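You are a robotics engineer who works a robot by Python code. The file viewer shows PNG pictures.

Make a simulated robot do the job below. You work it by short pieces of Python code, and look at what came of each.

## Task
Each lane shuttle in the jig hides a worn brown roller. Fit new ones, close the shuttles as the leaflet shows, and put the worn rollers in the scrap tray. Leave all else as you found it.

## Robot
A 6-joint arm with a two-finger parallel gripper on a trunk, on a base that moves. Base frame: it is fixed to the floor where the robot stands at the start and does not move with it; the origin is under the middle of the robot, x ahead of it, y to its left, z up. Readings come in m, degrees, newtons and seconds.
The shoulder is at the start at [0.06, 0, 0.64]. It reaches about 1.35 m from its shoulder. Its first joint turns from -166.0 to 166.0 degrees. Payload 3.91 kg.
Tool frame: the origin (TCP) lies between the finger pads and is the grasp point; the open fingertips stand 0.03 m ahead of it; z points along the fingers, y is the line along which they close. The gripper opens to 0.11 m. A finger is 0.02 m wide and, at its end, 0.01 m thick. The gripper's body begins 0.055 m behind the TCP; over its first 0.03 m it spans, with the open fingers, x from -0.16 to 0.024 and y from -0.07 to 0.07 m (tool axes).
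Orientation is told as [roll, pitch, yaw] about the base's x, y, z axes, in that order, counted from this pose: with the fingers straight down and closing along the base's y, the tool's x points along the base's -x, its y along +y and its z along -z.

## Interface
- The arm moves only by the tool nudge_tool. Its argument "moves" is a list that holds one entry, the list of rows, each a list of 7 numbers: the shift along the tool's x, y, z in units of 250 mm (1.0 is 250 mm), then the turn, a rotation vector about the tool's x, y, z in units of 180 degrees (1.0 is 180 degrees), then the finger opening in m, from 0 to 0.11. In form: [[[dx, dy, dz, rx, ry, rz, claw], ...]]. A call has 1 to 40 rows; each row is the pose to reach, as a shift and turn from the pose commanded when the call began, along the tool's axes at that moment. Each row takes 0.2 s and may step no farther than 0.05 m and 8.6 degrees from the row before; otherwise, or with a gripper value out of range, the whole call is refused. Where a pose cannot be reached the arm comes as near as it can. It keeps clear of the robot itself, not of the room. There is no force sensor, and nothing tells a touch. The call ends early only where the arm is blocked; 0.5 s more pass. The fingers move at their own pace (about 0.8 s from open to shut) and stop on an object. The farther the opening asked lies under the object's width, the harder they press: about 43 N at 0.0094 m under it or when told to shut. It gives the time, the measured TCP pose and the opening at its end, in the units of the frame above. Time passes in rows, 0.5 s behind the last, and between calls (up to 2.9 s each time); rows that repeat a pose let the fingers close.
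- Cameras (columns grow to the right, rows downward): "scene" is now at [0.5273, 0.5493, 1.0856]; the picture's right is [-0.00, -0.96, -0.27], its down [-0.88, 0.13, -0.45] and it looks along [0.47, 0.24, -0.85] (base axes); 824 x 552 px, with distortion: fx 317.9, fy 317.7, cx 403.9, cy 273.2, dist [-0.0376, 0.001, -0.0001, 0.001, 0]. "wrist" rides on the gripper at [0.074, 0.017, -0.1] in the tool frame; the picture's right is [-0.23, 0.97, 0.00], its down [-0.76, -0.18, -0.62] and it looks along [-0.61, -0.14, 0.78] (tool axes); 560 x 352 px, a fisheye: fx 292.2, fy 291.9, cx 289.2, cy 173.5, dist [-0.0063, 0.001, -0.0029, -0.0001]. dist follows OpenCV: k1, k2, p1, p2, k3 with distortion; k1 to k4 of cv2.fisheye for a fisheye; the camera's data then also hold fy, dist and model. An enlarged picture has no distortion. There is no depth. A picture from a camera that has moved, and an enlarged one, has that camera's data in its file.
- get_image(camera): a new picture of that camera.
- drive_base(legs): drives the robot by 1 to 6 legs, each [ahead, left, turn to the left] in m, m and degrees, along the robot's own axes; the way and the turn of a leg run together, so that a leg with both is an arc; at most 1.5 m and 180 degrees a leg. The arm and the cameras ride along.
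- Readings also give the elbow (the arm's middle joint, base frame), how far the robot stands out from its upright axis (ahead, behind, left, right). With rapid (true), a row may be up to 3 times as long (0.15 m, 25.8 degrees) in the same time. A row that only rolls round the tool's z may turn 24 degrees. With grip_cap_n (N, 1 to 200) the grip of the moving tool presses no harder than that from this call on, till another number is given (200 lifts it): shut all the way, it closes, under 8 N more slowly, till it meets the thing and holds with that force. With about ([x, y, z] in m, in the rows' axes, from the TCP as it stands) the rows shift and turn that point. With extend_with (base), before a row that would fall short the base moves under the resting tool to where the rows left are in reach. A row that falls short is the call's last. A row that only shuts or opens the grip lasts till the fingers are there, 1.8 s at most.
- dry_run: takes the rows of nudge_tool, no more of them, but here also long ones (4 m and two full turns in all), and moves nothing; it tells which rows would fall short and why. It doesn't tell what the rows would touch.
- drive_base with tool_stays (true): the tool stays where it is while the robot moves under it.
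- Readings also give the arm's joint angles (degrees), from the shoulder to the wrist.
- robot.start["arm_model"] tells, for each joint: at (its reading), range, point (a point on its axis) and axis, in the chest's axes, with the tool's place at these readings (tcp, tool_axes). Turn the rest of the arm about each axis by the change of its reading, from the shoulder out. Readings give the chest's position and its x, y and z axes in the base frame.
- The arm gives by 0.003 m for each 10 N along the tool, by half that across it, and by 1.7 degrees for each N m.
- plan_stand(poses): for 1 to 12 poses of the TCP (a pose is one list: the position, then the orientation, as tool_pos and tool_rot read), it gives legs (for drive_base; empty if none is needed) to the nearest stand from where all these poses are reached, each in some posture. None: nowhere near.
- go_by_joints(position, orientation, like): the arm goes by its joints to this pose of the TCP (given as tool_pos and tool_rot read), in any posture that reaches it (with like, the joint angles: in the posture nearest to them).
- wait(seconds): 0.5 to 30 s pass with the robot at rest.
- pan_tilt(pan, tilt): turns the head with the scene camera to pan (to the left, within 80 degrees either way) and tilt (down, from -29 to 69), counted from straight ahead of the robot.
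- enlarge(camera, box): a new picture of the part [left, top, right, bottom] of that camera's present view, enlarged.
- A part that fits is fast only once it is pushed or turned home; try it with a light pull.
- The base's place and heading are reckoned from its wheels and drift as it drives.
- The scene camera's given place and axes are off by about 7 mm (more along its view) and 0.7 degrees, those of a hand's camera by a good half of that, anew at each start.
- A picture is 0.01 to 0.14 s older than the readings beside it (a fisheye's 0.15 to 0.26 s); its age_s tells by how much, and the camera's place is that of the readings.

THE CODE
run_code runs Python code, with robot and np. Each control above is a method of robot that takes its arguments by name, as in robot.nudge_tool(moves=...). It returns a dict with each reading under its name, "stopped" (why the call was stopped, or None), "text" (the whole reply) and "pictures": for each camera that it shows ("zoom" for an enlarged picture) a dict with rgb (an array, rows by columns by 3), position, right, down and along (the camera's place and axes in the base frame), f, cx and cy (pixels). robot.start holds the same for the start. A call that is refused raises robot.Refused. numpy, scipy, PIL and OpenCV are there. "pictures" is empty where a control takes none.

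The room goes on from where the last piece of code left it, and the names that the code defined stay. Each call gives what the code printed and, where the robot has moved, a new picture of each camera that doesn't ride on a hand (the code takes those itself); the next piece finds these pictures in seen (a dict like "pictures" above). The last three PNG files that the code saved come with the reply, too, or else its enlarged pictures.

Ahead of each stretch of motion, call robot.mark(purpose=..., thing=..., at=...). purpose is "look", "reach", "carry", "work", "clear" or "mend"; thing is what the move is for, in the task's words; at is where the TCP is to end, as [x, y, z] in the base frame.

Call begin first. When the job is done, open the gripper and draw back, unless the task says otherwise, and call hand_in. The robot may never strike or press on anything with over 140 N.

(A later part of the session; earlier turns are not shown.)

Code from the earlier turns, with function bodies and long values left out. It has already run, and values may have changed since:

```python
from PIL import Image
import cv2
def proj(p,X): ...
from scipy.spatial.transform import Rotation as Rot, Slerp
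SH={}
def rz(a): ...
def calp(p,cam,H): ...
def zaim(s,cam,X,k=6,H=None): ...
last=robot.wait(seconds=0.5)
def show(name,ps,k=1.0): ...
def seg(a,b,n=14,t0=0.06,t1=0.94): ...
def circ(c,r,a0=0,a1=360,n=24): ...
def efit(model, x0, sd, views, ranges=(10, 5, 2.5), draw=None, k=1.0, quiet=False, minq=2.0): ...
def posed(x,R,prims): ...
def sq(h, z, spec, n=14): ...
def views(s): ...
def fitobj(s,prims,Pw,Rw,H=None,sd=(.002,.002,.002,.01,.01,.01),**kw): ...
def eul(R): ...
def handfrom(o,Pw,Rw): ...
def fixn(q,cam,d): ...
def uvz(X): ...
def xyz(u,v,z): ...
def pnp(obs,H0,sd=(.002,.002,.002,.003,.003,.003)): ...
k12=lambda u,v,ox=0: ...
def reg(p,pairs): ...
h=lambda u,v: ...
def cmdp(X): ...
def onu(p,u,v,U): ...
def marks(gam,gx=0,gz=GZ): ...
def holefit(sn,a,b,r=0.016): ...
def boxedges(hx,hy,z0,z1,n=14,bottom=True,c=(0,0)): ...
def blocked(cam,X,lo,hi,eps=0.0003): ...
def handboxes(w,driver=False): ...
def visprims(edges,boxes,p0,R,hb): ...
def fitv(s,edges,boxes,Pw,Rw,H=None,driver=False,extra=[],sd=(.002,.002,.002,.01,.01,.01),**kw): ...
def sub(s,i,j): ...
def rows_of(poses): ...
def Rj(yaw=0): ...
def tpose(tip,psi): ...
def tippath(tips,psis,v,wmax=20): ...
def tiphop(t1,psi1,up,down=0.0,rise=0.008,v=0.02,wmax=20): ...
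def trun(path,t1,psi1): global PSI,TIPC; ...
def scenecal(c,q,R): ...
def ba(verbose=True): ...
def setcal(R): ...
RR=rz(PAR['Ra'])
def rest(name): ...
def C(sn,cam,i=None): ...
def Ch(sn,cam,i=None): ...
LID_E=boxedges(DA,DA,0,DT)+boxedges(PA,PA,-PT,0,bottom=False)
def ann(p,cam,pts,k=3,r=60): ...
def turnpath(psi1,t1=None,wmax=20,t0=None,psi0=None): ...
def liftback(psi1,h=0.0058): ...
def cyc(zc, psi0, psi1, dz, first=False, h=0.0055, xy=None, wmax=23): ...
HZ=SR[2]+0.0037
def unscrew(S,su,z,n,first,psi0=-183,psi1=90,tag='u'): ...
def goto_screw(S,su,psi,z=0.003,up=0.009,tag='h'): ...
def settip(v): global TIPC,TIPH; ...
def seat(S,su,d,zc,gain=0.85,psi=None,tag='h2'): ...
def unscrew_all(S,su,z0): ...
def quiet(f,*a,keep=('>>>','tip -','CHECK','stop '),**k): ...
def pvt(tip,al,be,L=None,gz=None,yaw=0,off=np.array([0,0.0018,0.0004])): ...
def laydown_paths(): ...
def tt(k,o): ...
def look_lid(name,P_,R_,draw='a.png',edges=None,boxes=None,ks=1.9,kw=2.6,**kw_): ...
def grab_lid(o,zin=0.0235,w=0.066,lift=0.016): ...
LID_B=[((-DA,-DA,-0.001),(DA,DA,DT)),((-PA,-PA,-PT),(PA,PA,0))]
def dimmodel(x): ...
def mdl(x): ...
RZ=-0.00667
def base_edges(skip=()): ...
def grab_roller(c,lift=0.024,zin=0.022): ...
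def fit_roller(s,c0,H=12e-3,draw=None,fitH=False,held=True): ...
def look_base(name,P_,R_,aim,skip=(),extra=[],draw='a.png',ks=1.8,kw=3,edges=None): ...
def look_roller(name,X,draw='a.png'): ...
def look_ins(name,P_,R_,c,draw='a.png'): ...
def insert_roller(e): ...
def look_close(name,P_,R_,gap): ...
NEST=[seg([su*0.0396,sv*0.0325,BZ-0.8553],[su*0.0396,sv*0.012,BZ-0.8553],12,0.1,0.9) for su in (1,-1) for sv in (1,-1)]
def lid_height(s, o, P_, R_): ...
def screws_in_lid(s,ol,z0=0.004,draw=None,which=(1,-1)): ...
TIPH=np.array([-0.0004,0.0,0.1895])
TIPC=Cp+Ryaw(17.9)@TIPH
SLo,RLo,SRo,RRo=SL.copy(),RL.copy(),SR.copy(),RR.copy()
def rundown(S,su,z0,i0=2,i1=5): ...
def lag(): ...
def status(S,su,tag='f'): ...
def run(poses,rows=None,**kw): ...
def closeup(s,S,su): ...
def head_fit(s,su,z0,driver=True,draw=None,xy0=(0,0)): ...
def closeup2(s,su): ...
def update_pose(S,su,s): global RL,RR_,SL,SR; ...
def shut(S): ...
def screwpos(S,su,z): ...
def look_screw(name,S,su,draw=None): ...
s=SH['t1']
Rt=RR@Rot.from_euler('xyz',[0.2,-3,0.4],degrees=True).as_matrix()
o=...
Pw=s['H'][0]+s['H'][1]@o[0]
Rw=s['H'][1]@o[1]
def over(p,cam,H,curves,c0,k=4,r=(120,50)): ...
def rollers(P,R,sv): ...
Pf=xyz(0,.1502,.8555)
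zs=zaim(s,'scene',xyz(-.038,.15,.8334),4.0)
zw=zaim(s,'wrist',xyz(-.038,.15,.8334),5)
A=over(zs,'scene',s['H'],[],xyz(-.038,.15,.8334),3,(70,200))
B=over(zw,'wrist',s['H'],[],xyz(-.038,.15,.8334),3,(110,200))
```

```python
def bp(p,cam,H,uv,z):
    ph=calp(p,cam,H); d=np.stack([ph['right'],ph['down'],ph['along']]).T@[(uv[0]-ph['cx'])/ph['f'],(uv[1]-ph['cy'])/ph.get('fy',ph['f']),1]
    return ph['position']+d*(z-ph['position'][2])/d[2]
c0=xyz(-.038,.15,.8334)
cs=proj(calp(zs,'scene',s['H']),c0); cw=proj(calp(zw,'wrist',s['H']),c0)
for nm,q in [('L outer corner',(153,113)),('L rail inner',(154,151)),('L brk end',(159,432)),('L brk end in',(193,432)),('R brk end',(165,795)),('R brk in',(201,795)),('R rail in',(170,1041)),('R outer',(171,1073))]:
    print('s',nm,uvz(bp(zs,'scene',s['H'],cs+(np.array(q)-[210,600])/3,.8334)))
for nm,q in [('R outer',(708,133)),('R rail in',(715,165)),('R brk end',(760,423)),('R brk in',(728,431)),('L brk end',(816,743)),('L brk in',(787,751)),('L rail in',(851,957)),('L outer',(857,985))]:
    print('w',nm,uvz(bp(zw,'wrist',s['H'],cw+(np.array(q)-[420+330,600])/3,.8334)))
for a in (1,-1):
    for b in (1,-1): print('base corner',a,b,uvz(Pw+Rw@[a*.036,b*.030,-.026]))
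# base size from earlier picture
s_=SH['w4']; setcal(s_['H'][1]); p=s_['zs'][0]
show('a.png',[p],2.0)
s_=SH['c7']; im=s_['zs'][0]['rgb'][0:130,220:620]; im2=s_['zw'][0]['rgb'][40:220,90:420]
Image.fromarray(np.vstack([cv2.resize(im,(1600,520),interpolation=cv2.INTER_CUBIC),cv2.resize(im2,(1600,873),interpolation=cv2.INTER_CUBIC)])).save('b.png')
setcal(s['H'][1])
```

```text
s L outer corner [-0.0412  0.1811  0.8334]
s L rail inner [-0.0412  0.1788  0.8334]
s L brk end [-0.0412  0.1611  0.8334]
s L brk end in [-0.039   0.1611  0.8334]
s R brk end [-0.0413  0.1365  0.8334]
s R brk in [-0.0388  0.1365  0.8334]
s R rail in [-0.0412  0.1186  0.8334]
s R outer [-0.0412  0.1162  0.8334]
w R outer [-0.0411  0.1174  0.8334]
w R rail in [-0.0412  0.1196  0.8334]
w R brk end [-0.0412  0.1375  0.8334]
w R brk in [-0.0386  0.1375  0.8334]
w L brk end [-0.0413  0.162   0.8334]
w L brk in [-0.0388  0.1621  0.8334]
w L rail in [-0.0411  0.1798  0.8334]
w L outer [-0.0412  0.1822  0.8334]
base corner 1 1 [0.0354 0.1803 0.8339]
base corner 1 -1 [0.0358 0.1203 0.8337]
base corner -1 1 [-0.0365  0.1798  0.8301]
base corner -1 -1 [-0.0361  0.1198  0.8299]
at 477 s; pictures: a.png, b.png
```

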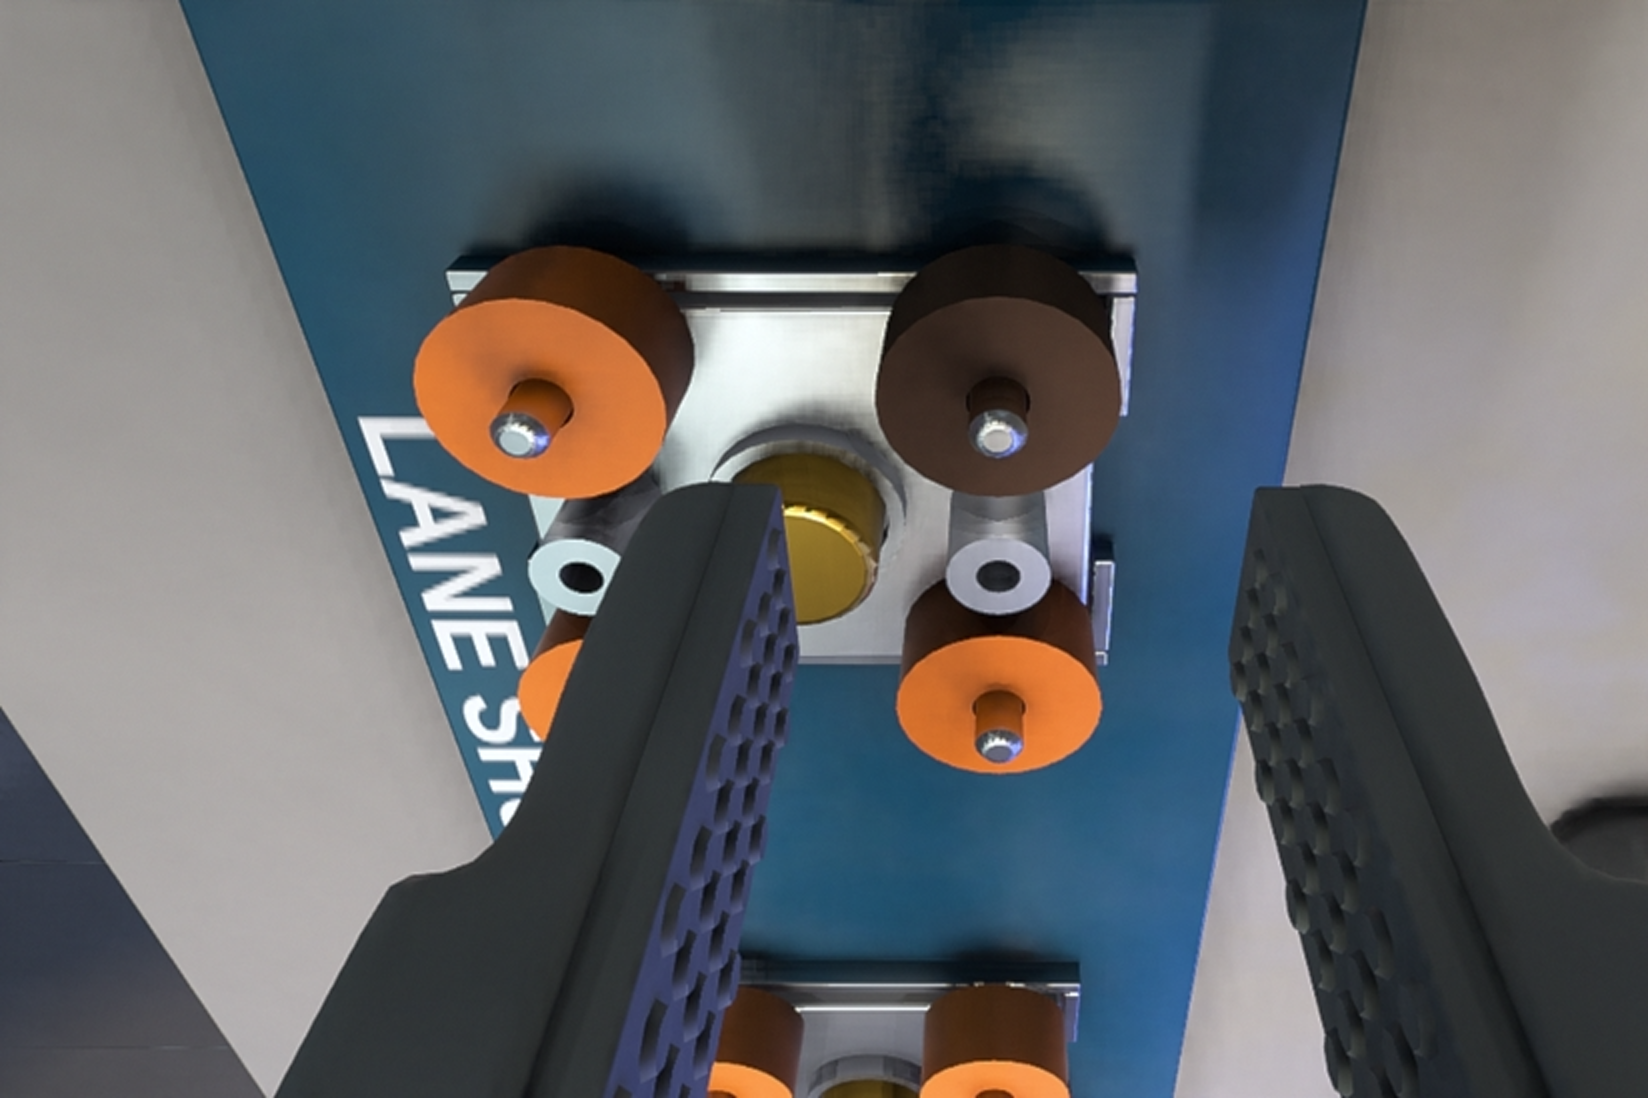

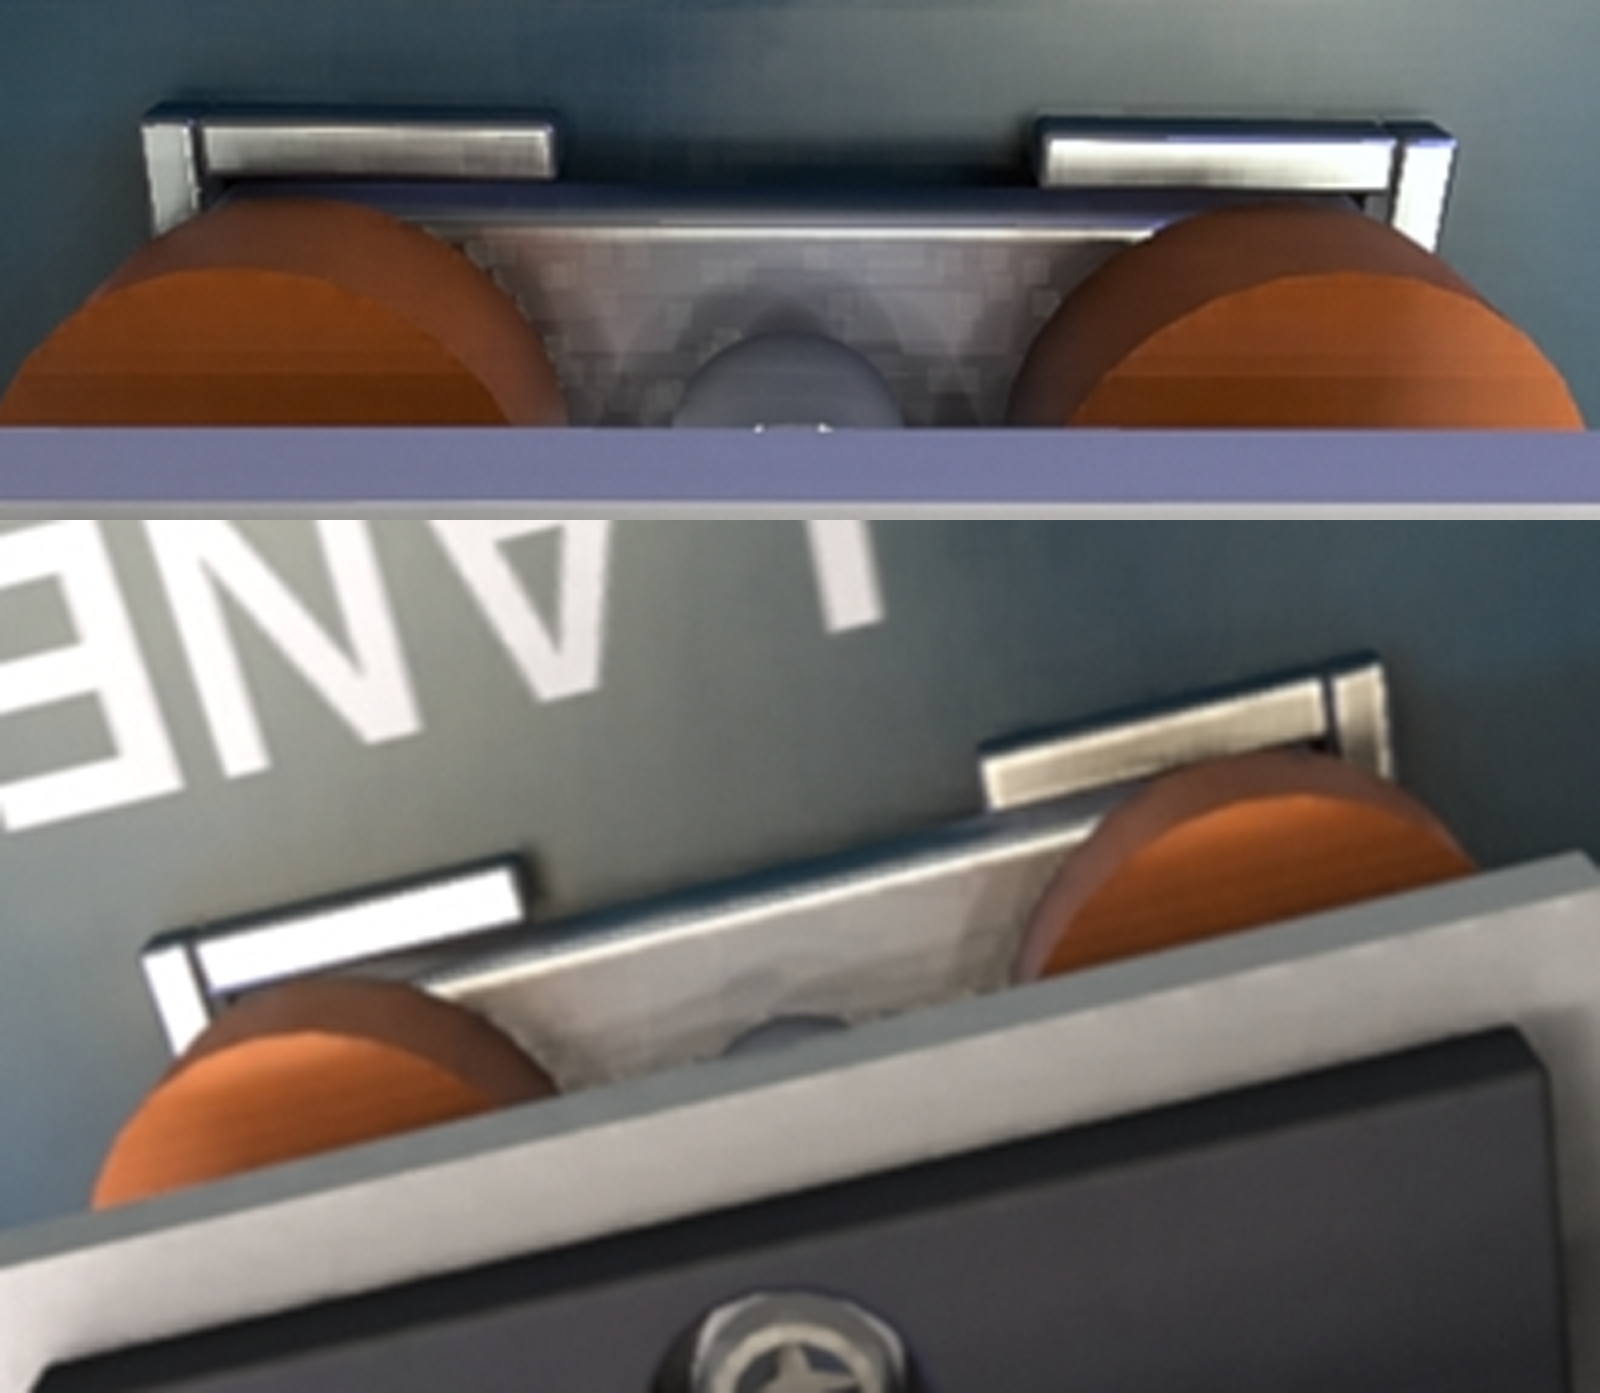

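```python
setcal(s['H'][1]); o=s['o']
scr=o[0]+o[1]@[-.024,0,.0069]
ts=zaim(s,'scene',Pw+Rw@[-.024,0,.008],6); tw=zaim(s,'wrist',Pw+Rw@[-.024,0,.008],6)
ax=np.array([TIPH-[0,0,k] for k in np.arange(0,0.03,0.003)])
show('a.png',[ann(ts,'scene',[scr,ax,scr],4,70),ann(tw,'wrist',[scr,ax,scr],5,56)])
tipw=s['H'][0]+s['H'][1]@TIPH; tgt=Pw+Rw@[-.024,0,.0037+.00105]
print(uvz(tipw),uvz(tgt),RR.T@(tgt-tipw),uvz(TIPC),HZ)
```

```text
[-0.0265  0.1515  0.8662] [-0.0259  0.1497  0.8613] [ 0.00059352 -0.00176944 -0.00484952] [-0.0245  0.1502  0.8654] 0.8592477692049891
at 477 s; pictures: a.png
```

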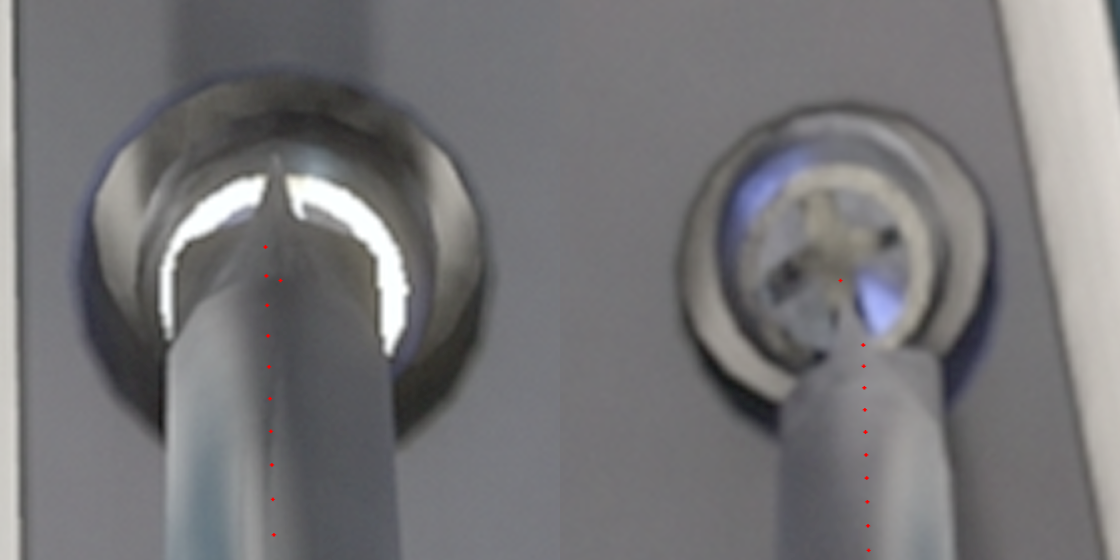

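```python
outs=[]
for k in ('g2','h2','f','t1'):
    s_=SH[k]; setcal(s_['H'][1])
    outs.append(np.vstack([s_['scene']['rgb'][190:552,300:520],cv2.resize(s_['wrist']['rgb'][30:230,220:360],(220,314))]))
show('a.png',outs,1.8)
outs=[]
for k in ('g2','h2','f','t1'):
    s_=SH[k]; setcal(s_['H'][1])
    outs.append(np.vstack([ann(s_['zs'][0],'scene',[TIPH,ax],4,45),ann(s_['zw'][0],'wrist',[TIPH,ax],4,45)]))
show('b.png',outs)
setcal(s['H'][1])
```

```text
at 477 s; pictures: a.png, b.png
```

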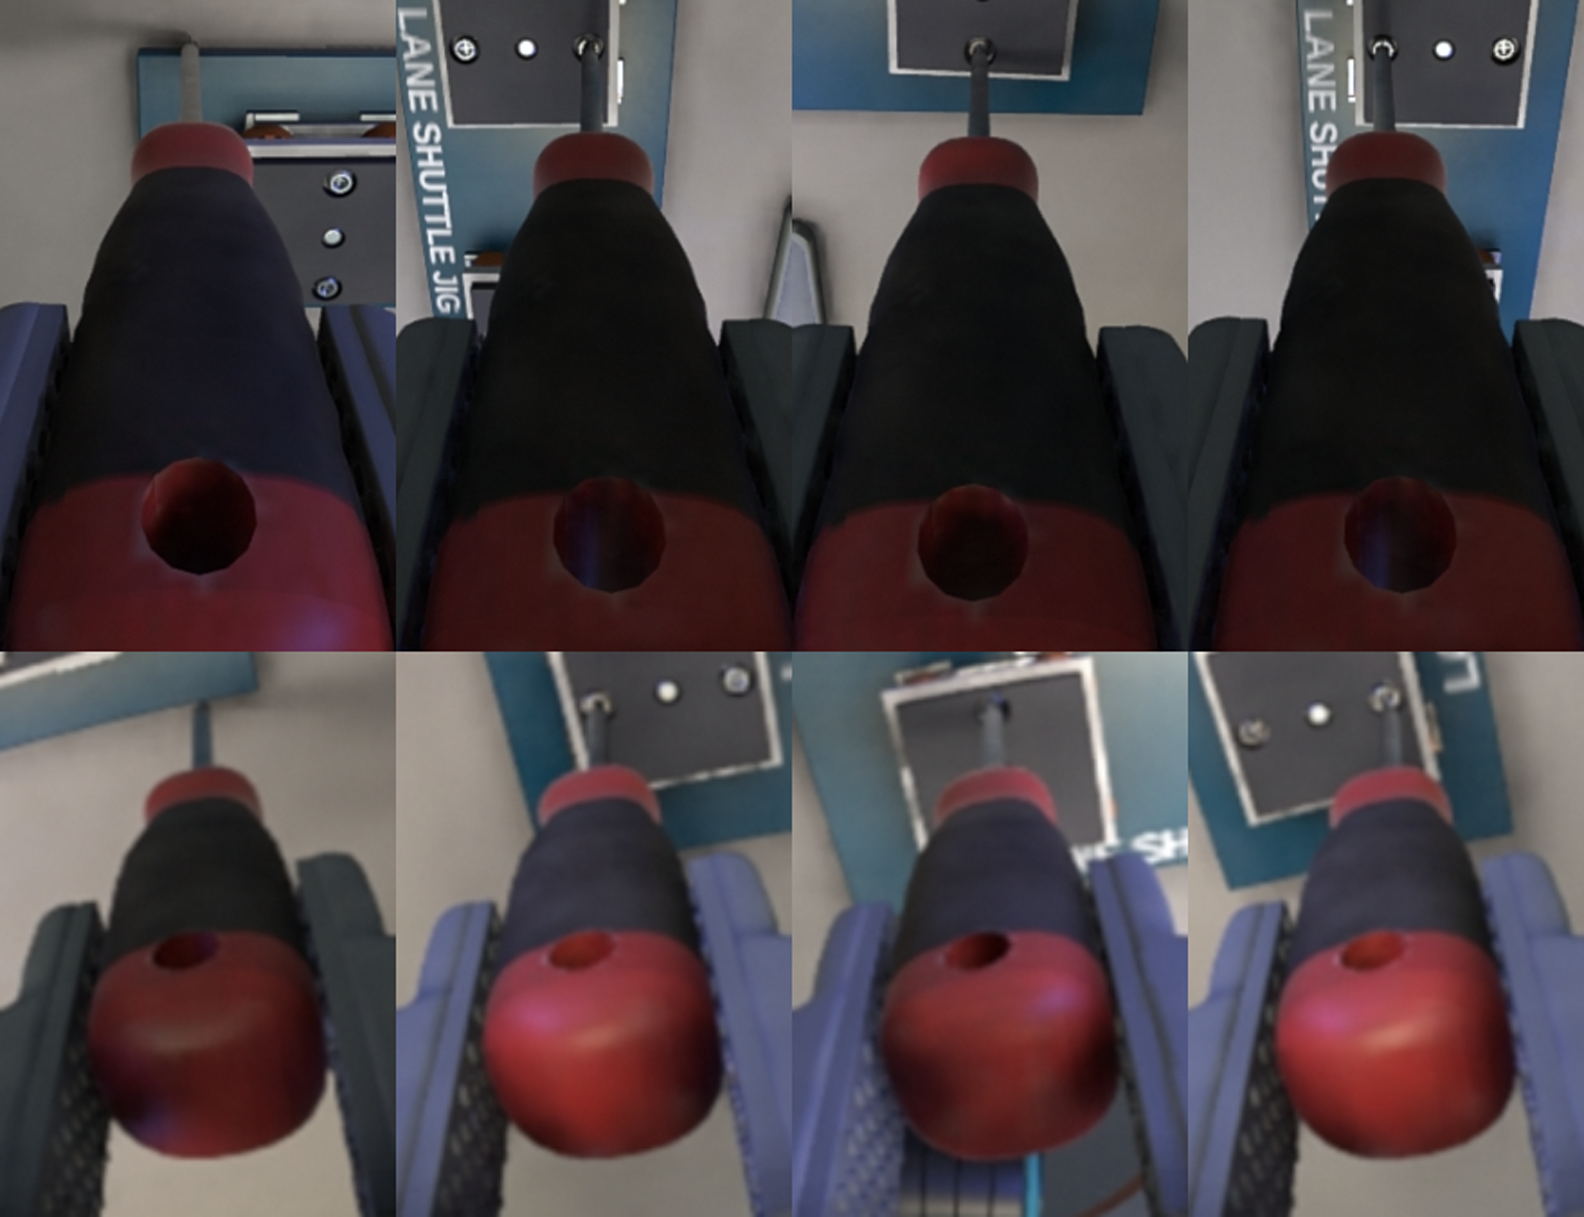

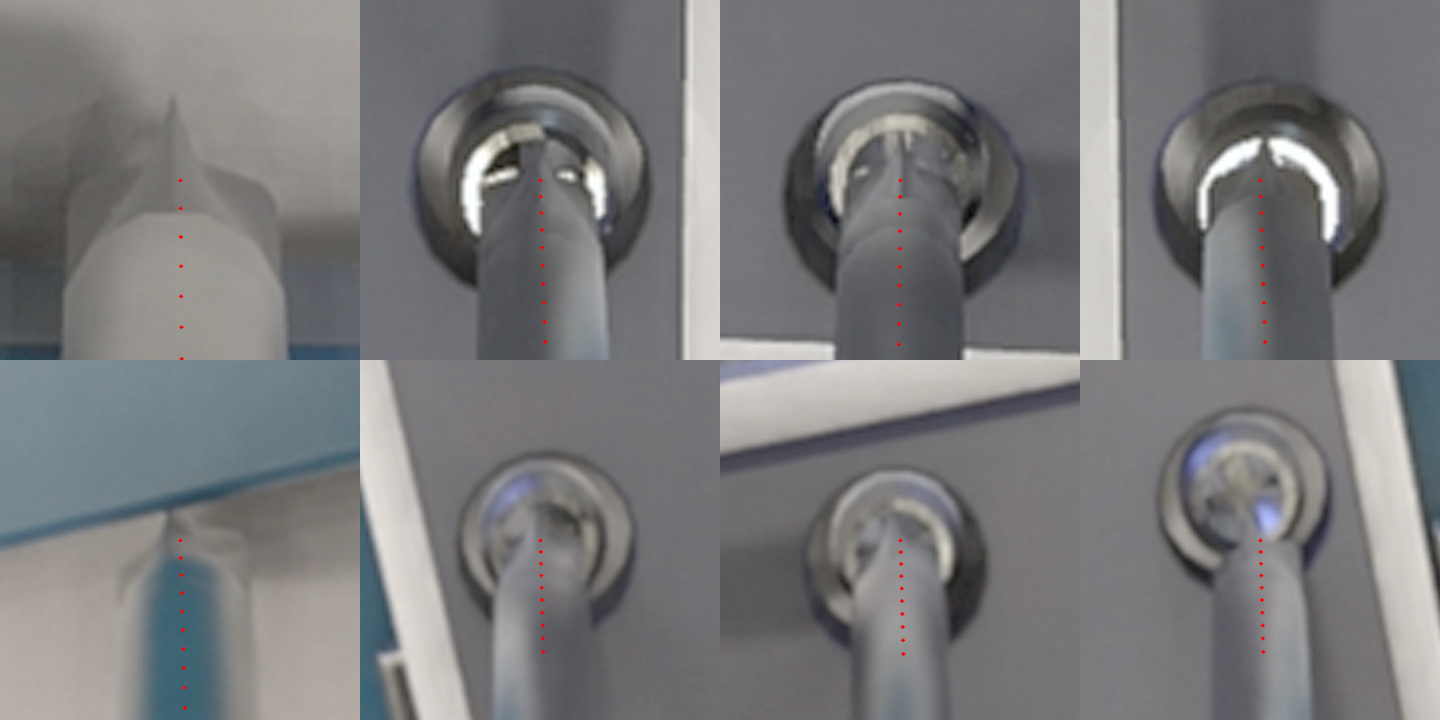

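```python
def lidpose(name,P_,R_,su,draw='a.png'):
    s=rest(name)
    s['zs']=[zaim(s,'scene',P_,3.4)]; s['zw']=[zaim(s,'wrist',P_,4)]
    o=fitv(s,LID_E,LID_B,P_,R_,driver=True,ranges=(14,8,4,2.5),sd=(.002,.002,.002,.02,.02,.02),quiet=True); s['o']=o
    P=s['H'][0]+s['H'][1]@o[0]; R=s['H'][1]@o[1]
    scr=o[0]+o[1]@[su*.024,0,.0037]; d=o[1].T@(TIPH-scr)
    print('   lid',uvz(P),eul(RR.T@R),'tip-head',np.round(d*1000,2))
    s['ts']=zaim(s,'scene',P+R@[su*.024,0,.008],6); s['tw']=zaim(s,'wrist',P+R@[su*.024,0,.008],6)
    if draw: show(draw,[ann(s['ts'],'scene',[scr],4,70),ann(s['tw'],'wrist',[scr],5,56)])
    return P,R,d
ta=TIPC+RR@[0.0004,-0.0016,-0.0015]; tb=TIPC+RR@[0.0004,-0.0016,-0.0053]
robot.mark(purpose="mend",thing="left shuttle, sitting on its nest's far brackets",at=tpose(tb,90)[0].tolist())
trun(tippath([TIPC,ta,tb],[90]*3,0.0025),tb,90)
P1,R1,d=lidpose('m1',Pw,Rw,-1)
```

```text
t 479.0 stop None pos [0.5054, 0.7742, 1.0517] rot [0.0, 0.1, 107.8] w 0.0314 err mm [-0.4  0.5  2.1] deg [-0.26  0.02 -0.35] J [-0.9, -16.5, 0.0, 107.6, -0.1, 88.8, -106.9]
m1 hand [0.5039 0.7757 1.0502] [-6.0000e-02  2.3000e-01  1.0777e+02] vs cmd [-1.8  2.   0.6] read [0.5052, 0.7744, 1.0517] w 0.0314
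   lid [-6.000e-04  1.513e-01  8.572e-01] [ 0.12 -3.1   0.15] tip-head [-0.24 -0.86  1.14]
at 480 s; pictures: scene, a.png
```

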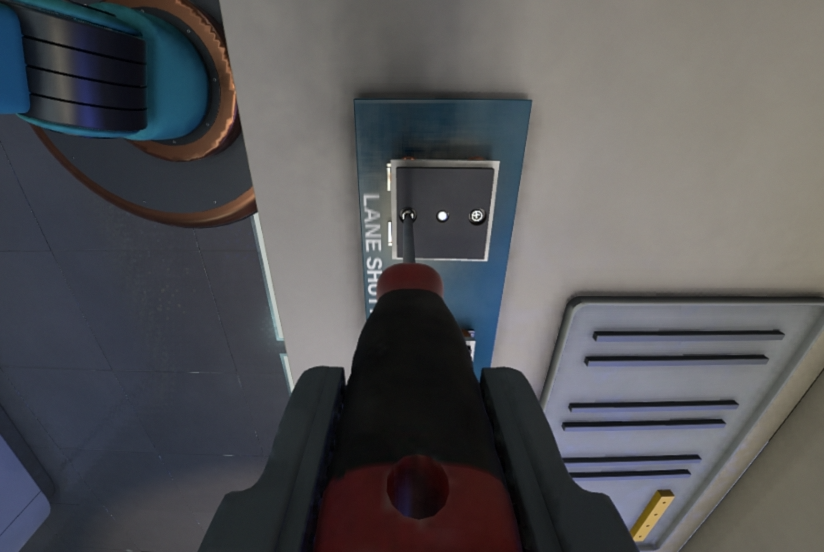

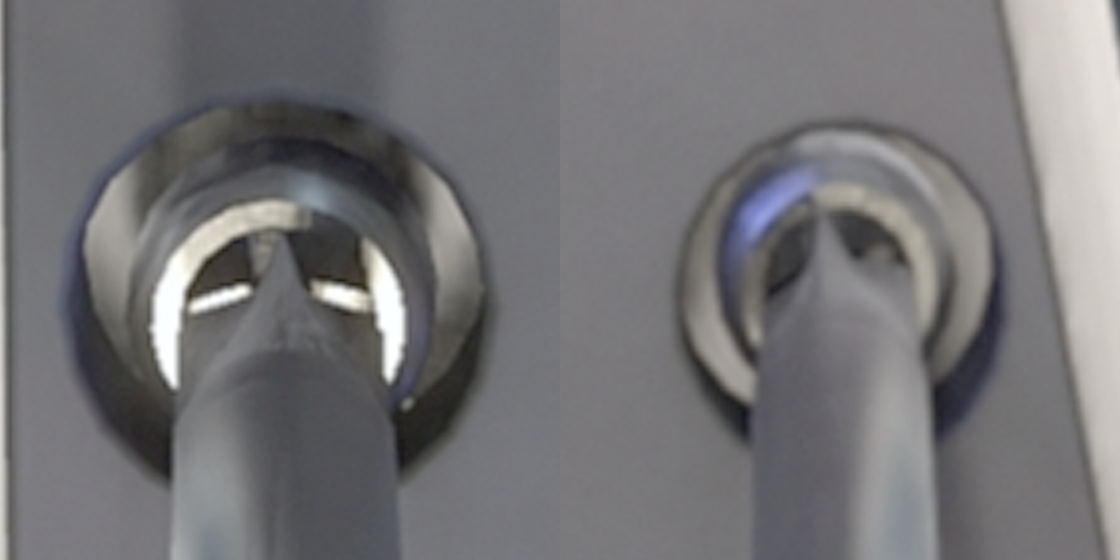

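```python
tb=TIPC+RR@[-0.0025,0.0005,0]
robot.mark(purpose="mend",thing="left shuttle, back into its nest",at=tpose(tb,90)[0].tolist())
trun(tippath([TIPC,tb],[90]*2,0.001),tb,90)
P1,R1,d=lidpose('m2',P1,R1,-1)
```

```text
t 480.8 stop None pos [0.5029, 0.7756, 1.0505] rot [-0.5, 0.3, 107.8] w 0.0314 err mm [-0.3  2.2  0.9] deg [-0.3  -0.52 -0.35] J [-0.9, -16.9, 0.0, 107.9, -0.1, 88.3, -106.9]
m2 hand [0.5011 0.775  1.0506] [ -0.4    0.16 107.79] vs cmd [-2.1  1.6  1. ] read [0.5031, 0.7749, 1.0509] w 0.0314
   lid [-0.0024  0.1513  0.8562] [ 0.56 -0.08 -0.33] tip-head [-0.45 -0.6   1.24]
at 481 s; pictures: scene, a.png
```

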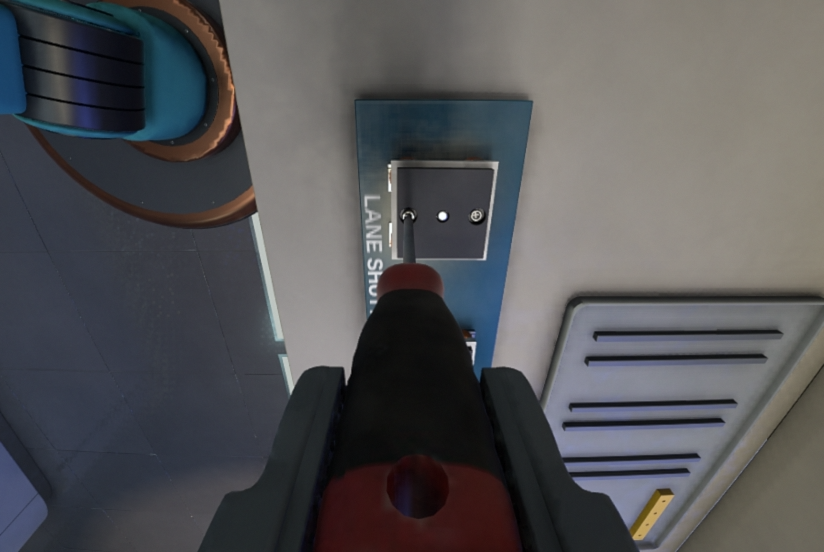

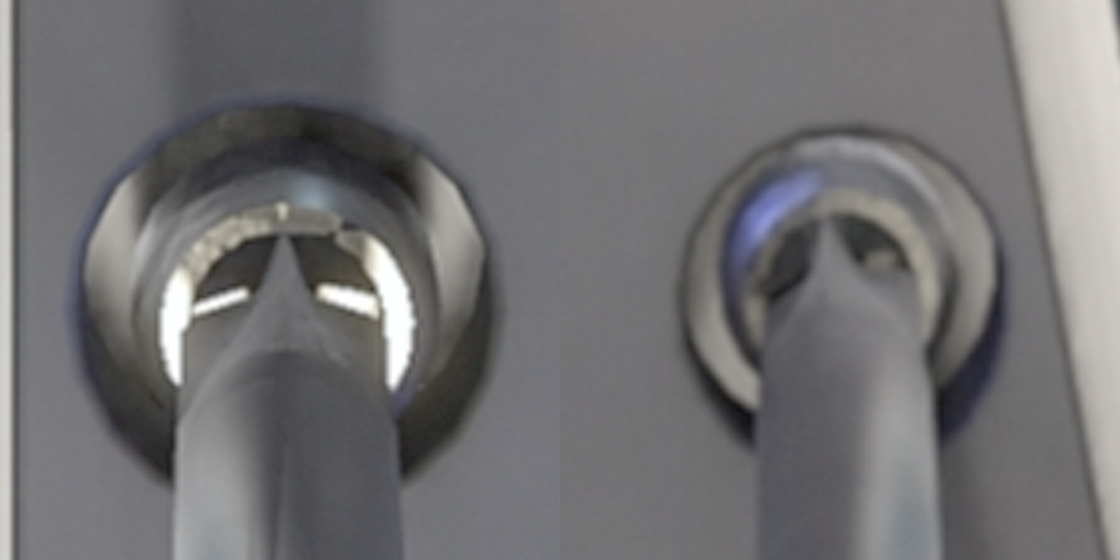

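```python
def seg(a,b,n):
    a=np.array(a,float); b=np.array(b,float); t=(b-a)/np.linalg.norm(b-a)
    return (a+(b-a)*np.linspace(0,1,n)[:,None],np.tile(t,(n,1)))
zN=-.0219
NE=list(NEST)
for a in (1,-1):
    for b in (1,-1):
        NE+=[seg([a*.0373,b*.0123,zN],[a*.0391,b*.0123,zN],5),seg([a*.0373,b*.0325,zN],[a*.0391,b*.0325,zN],5),seg([a*.0373,b*.0300,zN],[a*.0391,b*.0300,zN],4)]
def nestrel(s,S,draw='a.png'):
    setcal(s['H'][1]); o=s['o']; P=s['H'][0]+s['H'][1]@o[0]
    on=fitv(s,NE,[((-.0375,-.0375,-.018),(.0375,.0375,0.001))],np.array([*P[:2],.8555]),RR,driver=True,ranges=(8,4,2.5),sd=(.002,.002,.002,.002,.002,.005),draw=draw)
    print('lid rel nest',np.round(on[1].T@(o[0]-on[0])*1000,2),eul(on[1].T@o[1])); return on
on=nestrel(SH['t1'],'L',None); on=nestrel(SH['m2'],'L')
```

```text
efit n 83 inl 77 med 0.2
lid rel nest [-0.19  0.6   0.53] [ 0.23 -3.05  0.41]
  efit n 80 inl 62 med 0.39
lid rel nest [-1.03  0.37 -0.27] [ 0.56 -0.08 -0.34]
at 481 s; pictures: a.png
```

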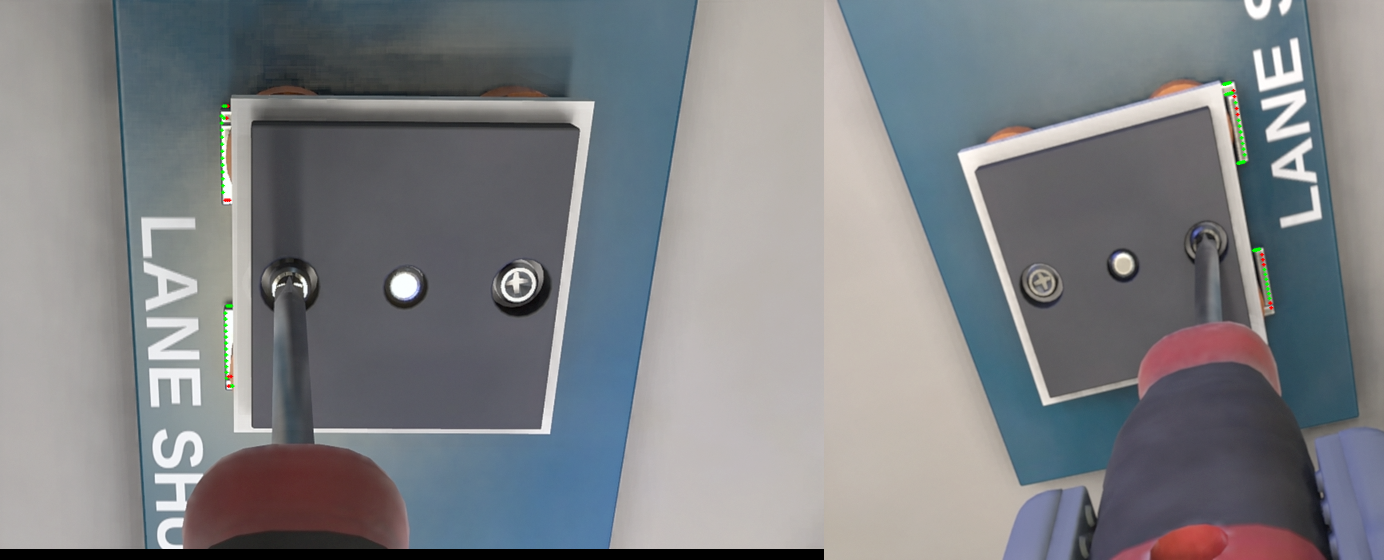

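```python
SL,RL=xyz(-.0005,.1502,.8555),RR.copy()
t0=xyz(-0.0248,0.1487,HZ+0.001-0.0017); t1=t0+[0,0,-0.0006]
robot.mark(purpose="work",thing="left shuttle's near screw",at=tpose(t1,-180)[0].tolist())
path=tippath([TIPC,t0],[90,90],0.002)+turnpath(-180,t1,t0=t0,psi0=90,wmax=18)
trun(path,t1,-180)
d,ly=status('L',-1)
```

```text
t 486.0 stop None pos [0.5033, 0.7766, 1.0495] rot [0.3, 0.3, -162.1] w 0.0314 err mm [-2.5  1.8  2.1] deg [-0.36 -0.33 -0.25] J [-1.1, -16.7, 0.0, 107.9, -0.2, 88.4, 163.1]
psi -180 z 0.2 xy [ 0.1  -0.83] lag -0.25 -0.13 lid yaw -0.58 w 0.0314
at 486 s; pictures: scene, a.png
```

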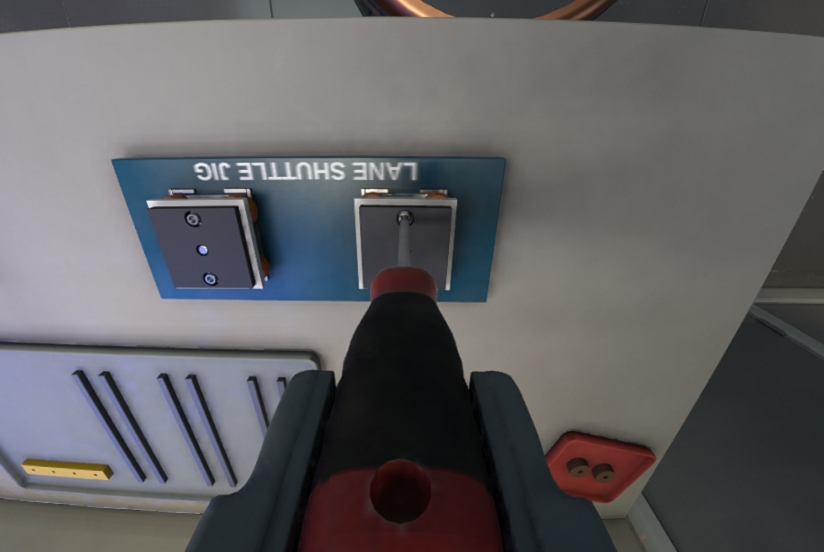

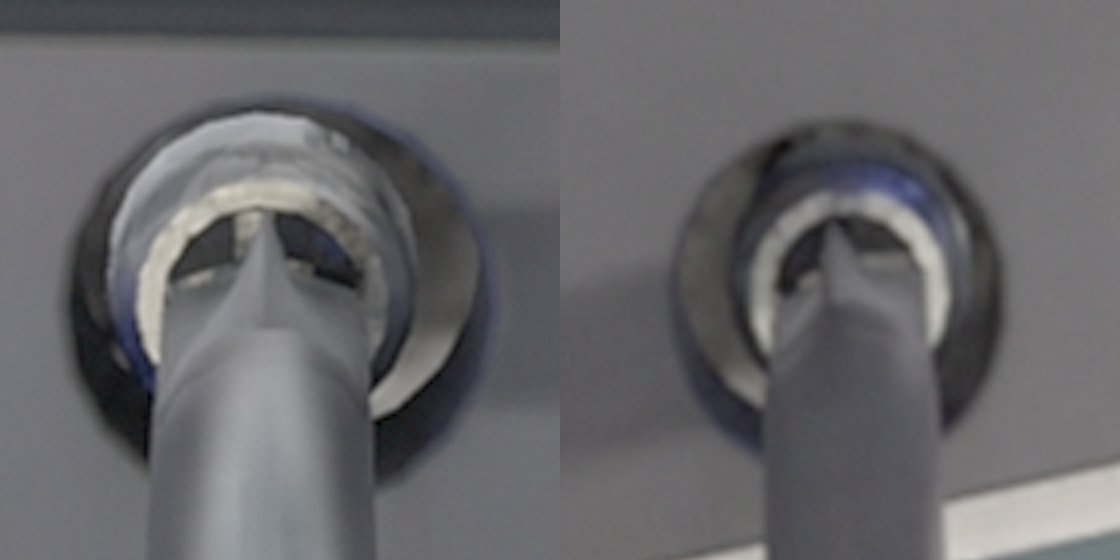

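```python
d=quiet(rundown,'L',-1,0.00095)
print(d, last['width'])
```

```text
tip - seated head (u,v,z) mm [ 0.19 -0.85 -0.38]  true-cmd [0.49 0.65 1.52] lid rot [  0.28   0.27 179.62]
   >>> stroke 2 down 1.33 yaw lag -0.35
   tip - seated head (u,v,z) mm [ 0.16 -0.99 -1.07]  true-cmd [0.46 0.51 1.43] lid rot [3.1000e-01 1.2000e-01 1.7978e+02]
   >>> stroke 3 down 2.02 yaw lag -0.45
   tip - seated head (u,v,z) mm [-0.04 -0.85 -1.57]  true-cmd [0.26 0.65 1.53] lid rot [3.0000e-01 2.0000e-02 1.7955e+02]
   >>> stroke 4 down 2.52 yaw lag -0.15
   tip - seated head (u,v,z) mm [ 0.26 -0.77 -2.18]  true-cmd [0.56 0.73 1.52] lid rot [2.700e-01 1.100e-01 1.798e+02]
   >>> stroke 5 down 3.13 yaw lag -0.55
[ 0.00025945 -0.00077449 -0.00218119] 0.0314
at 517 s; pictures: scene, a.png
```

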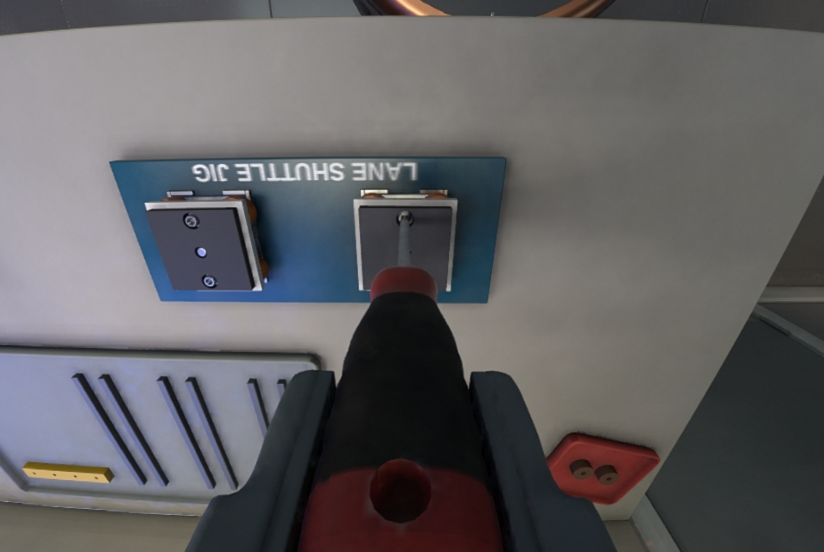

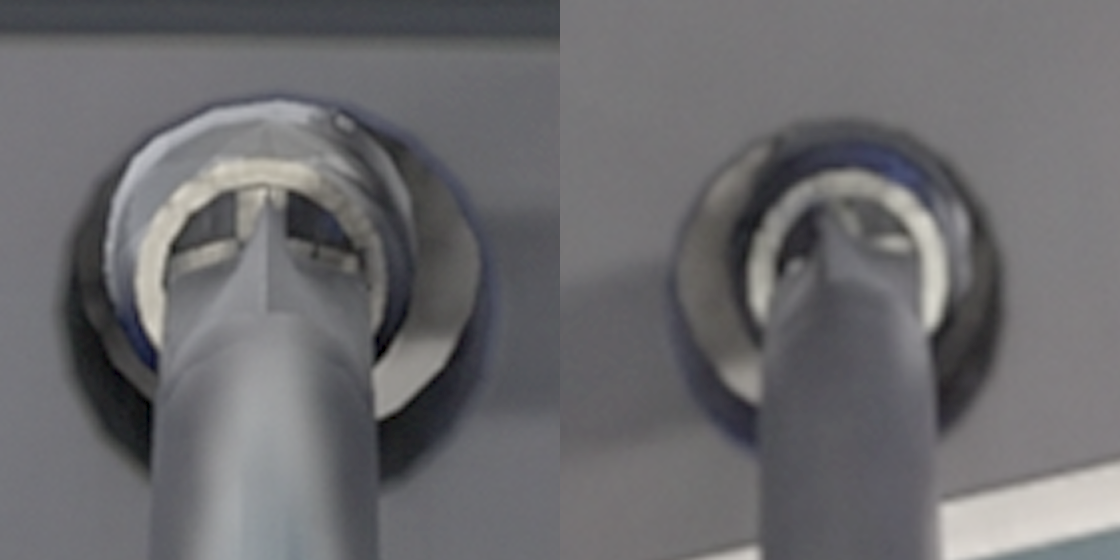

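```python
quiet(cyc,HZ-0.0021-0.0018,93,25,-0.0001,wmax=23)
d,ly=status('L',-1,'f1')
```

```text
psi 25 z -1.77 xy [-0.44 -0.15] lag -0.15 -0.07 lid yaw -0.69 w 0.0314
at 523 s; pictures: scene, a.png
```

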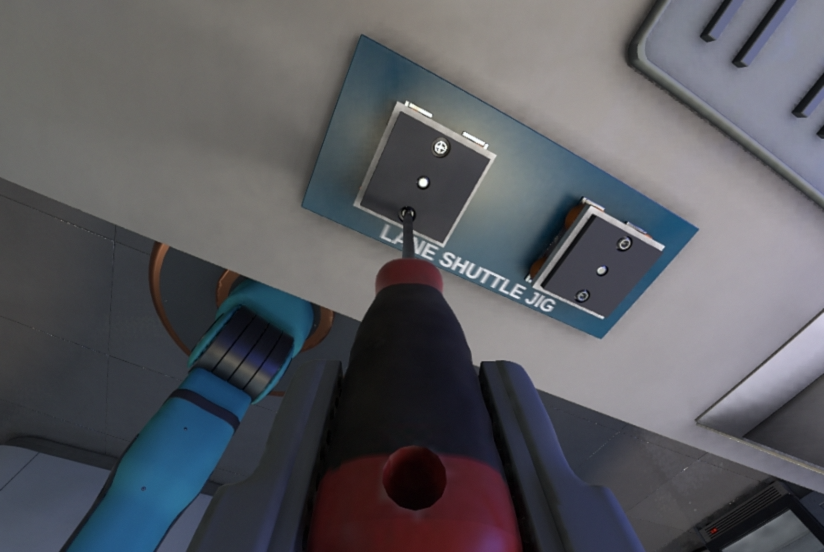

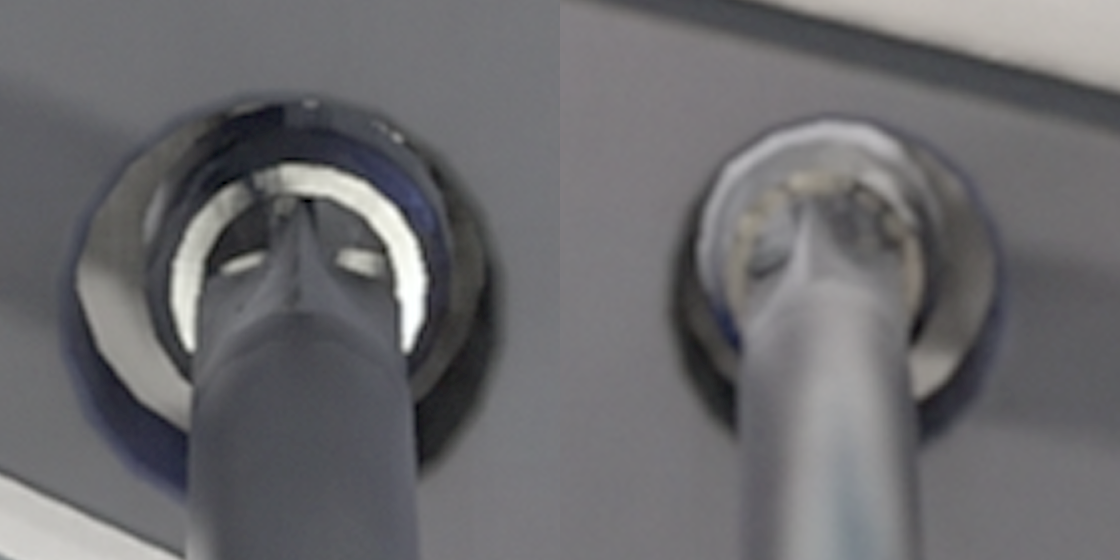

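```python
t1=TIPC+[0,0,-0.0001]
quiet(trun,turnpath(-65,t1,wmax=18),t1,-65)
d,ly=status('L',-1,'f2')
```

```text
psi -65 z -1.45 xy [ 0.45 -0.11] lag -0.25 -0.38 lid yaw -0.47 w 0.0314
at 525 s; pictures: scene, a.png
```

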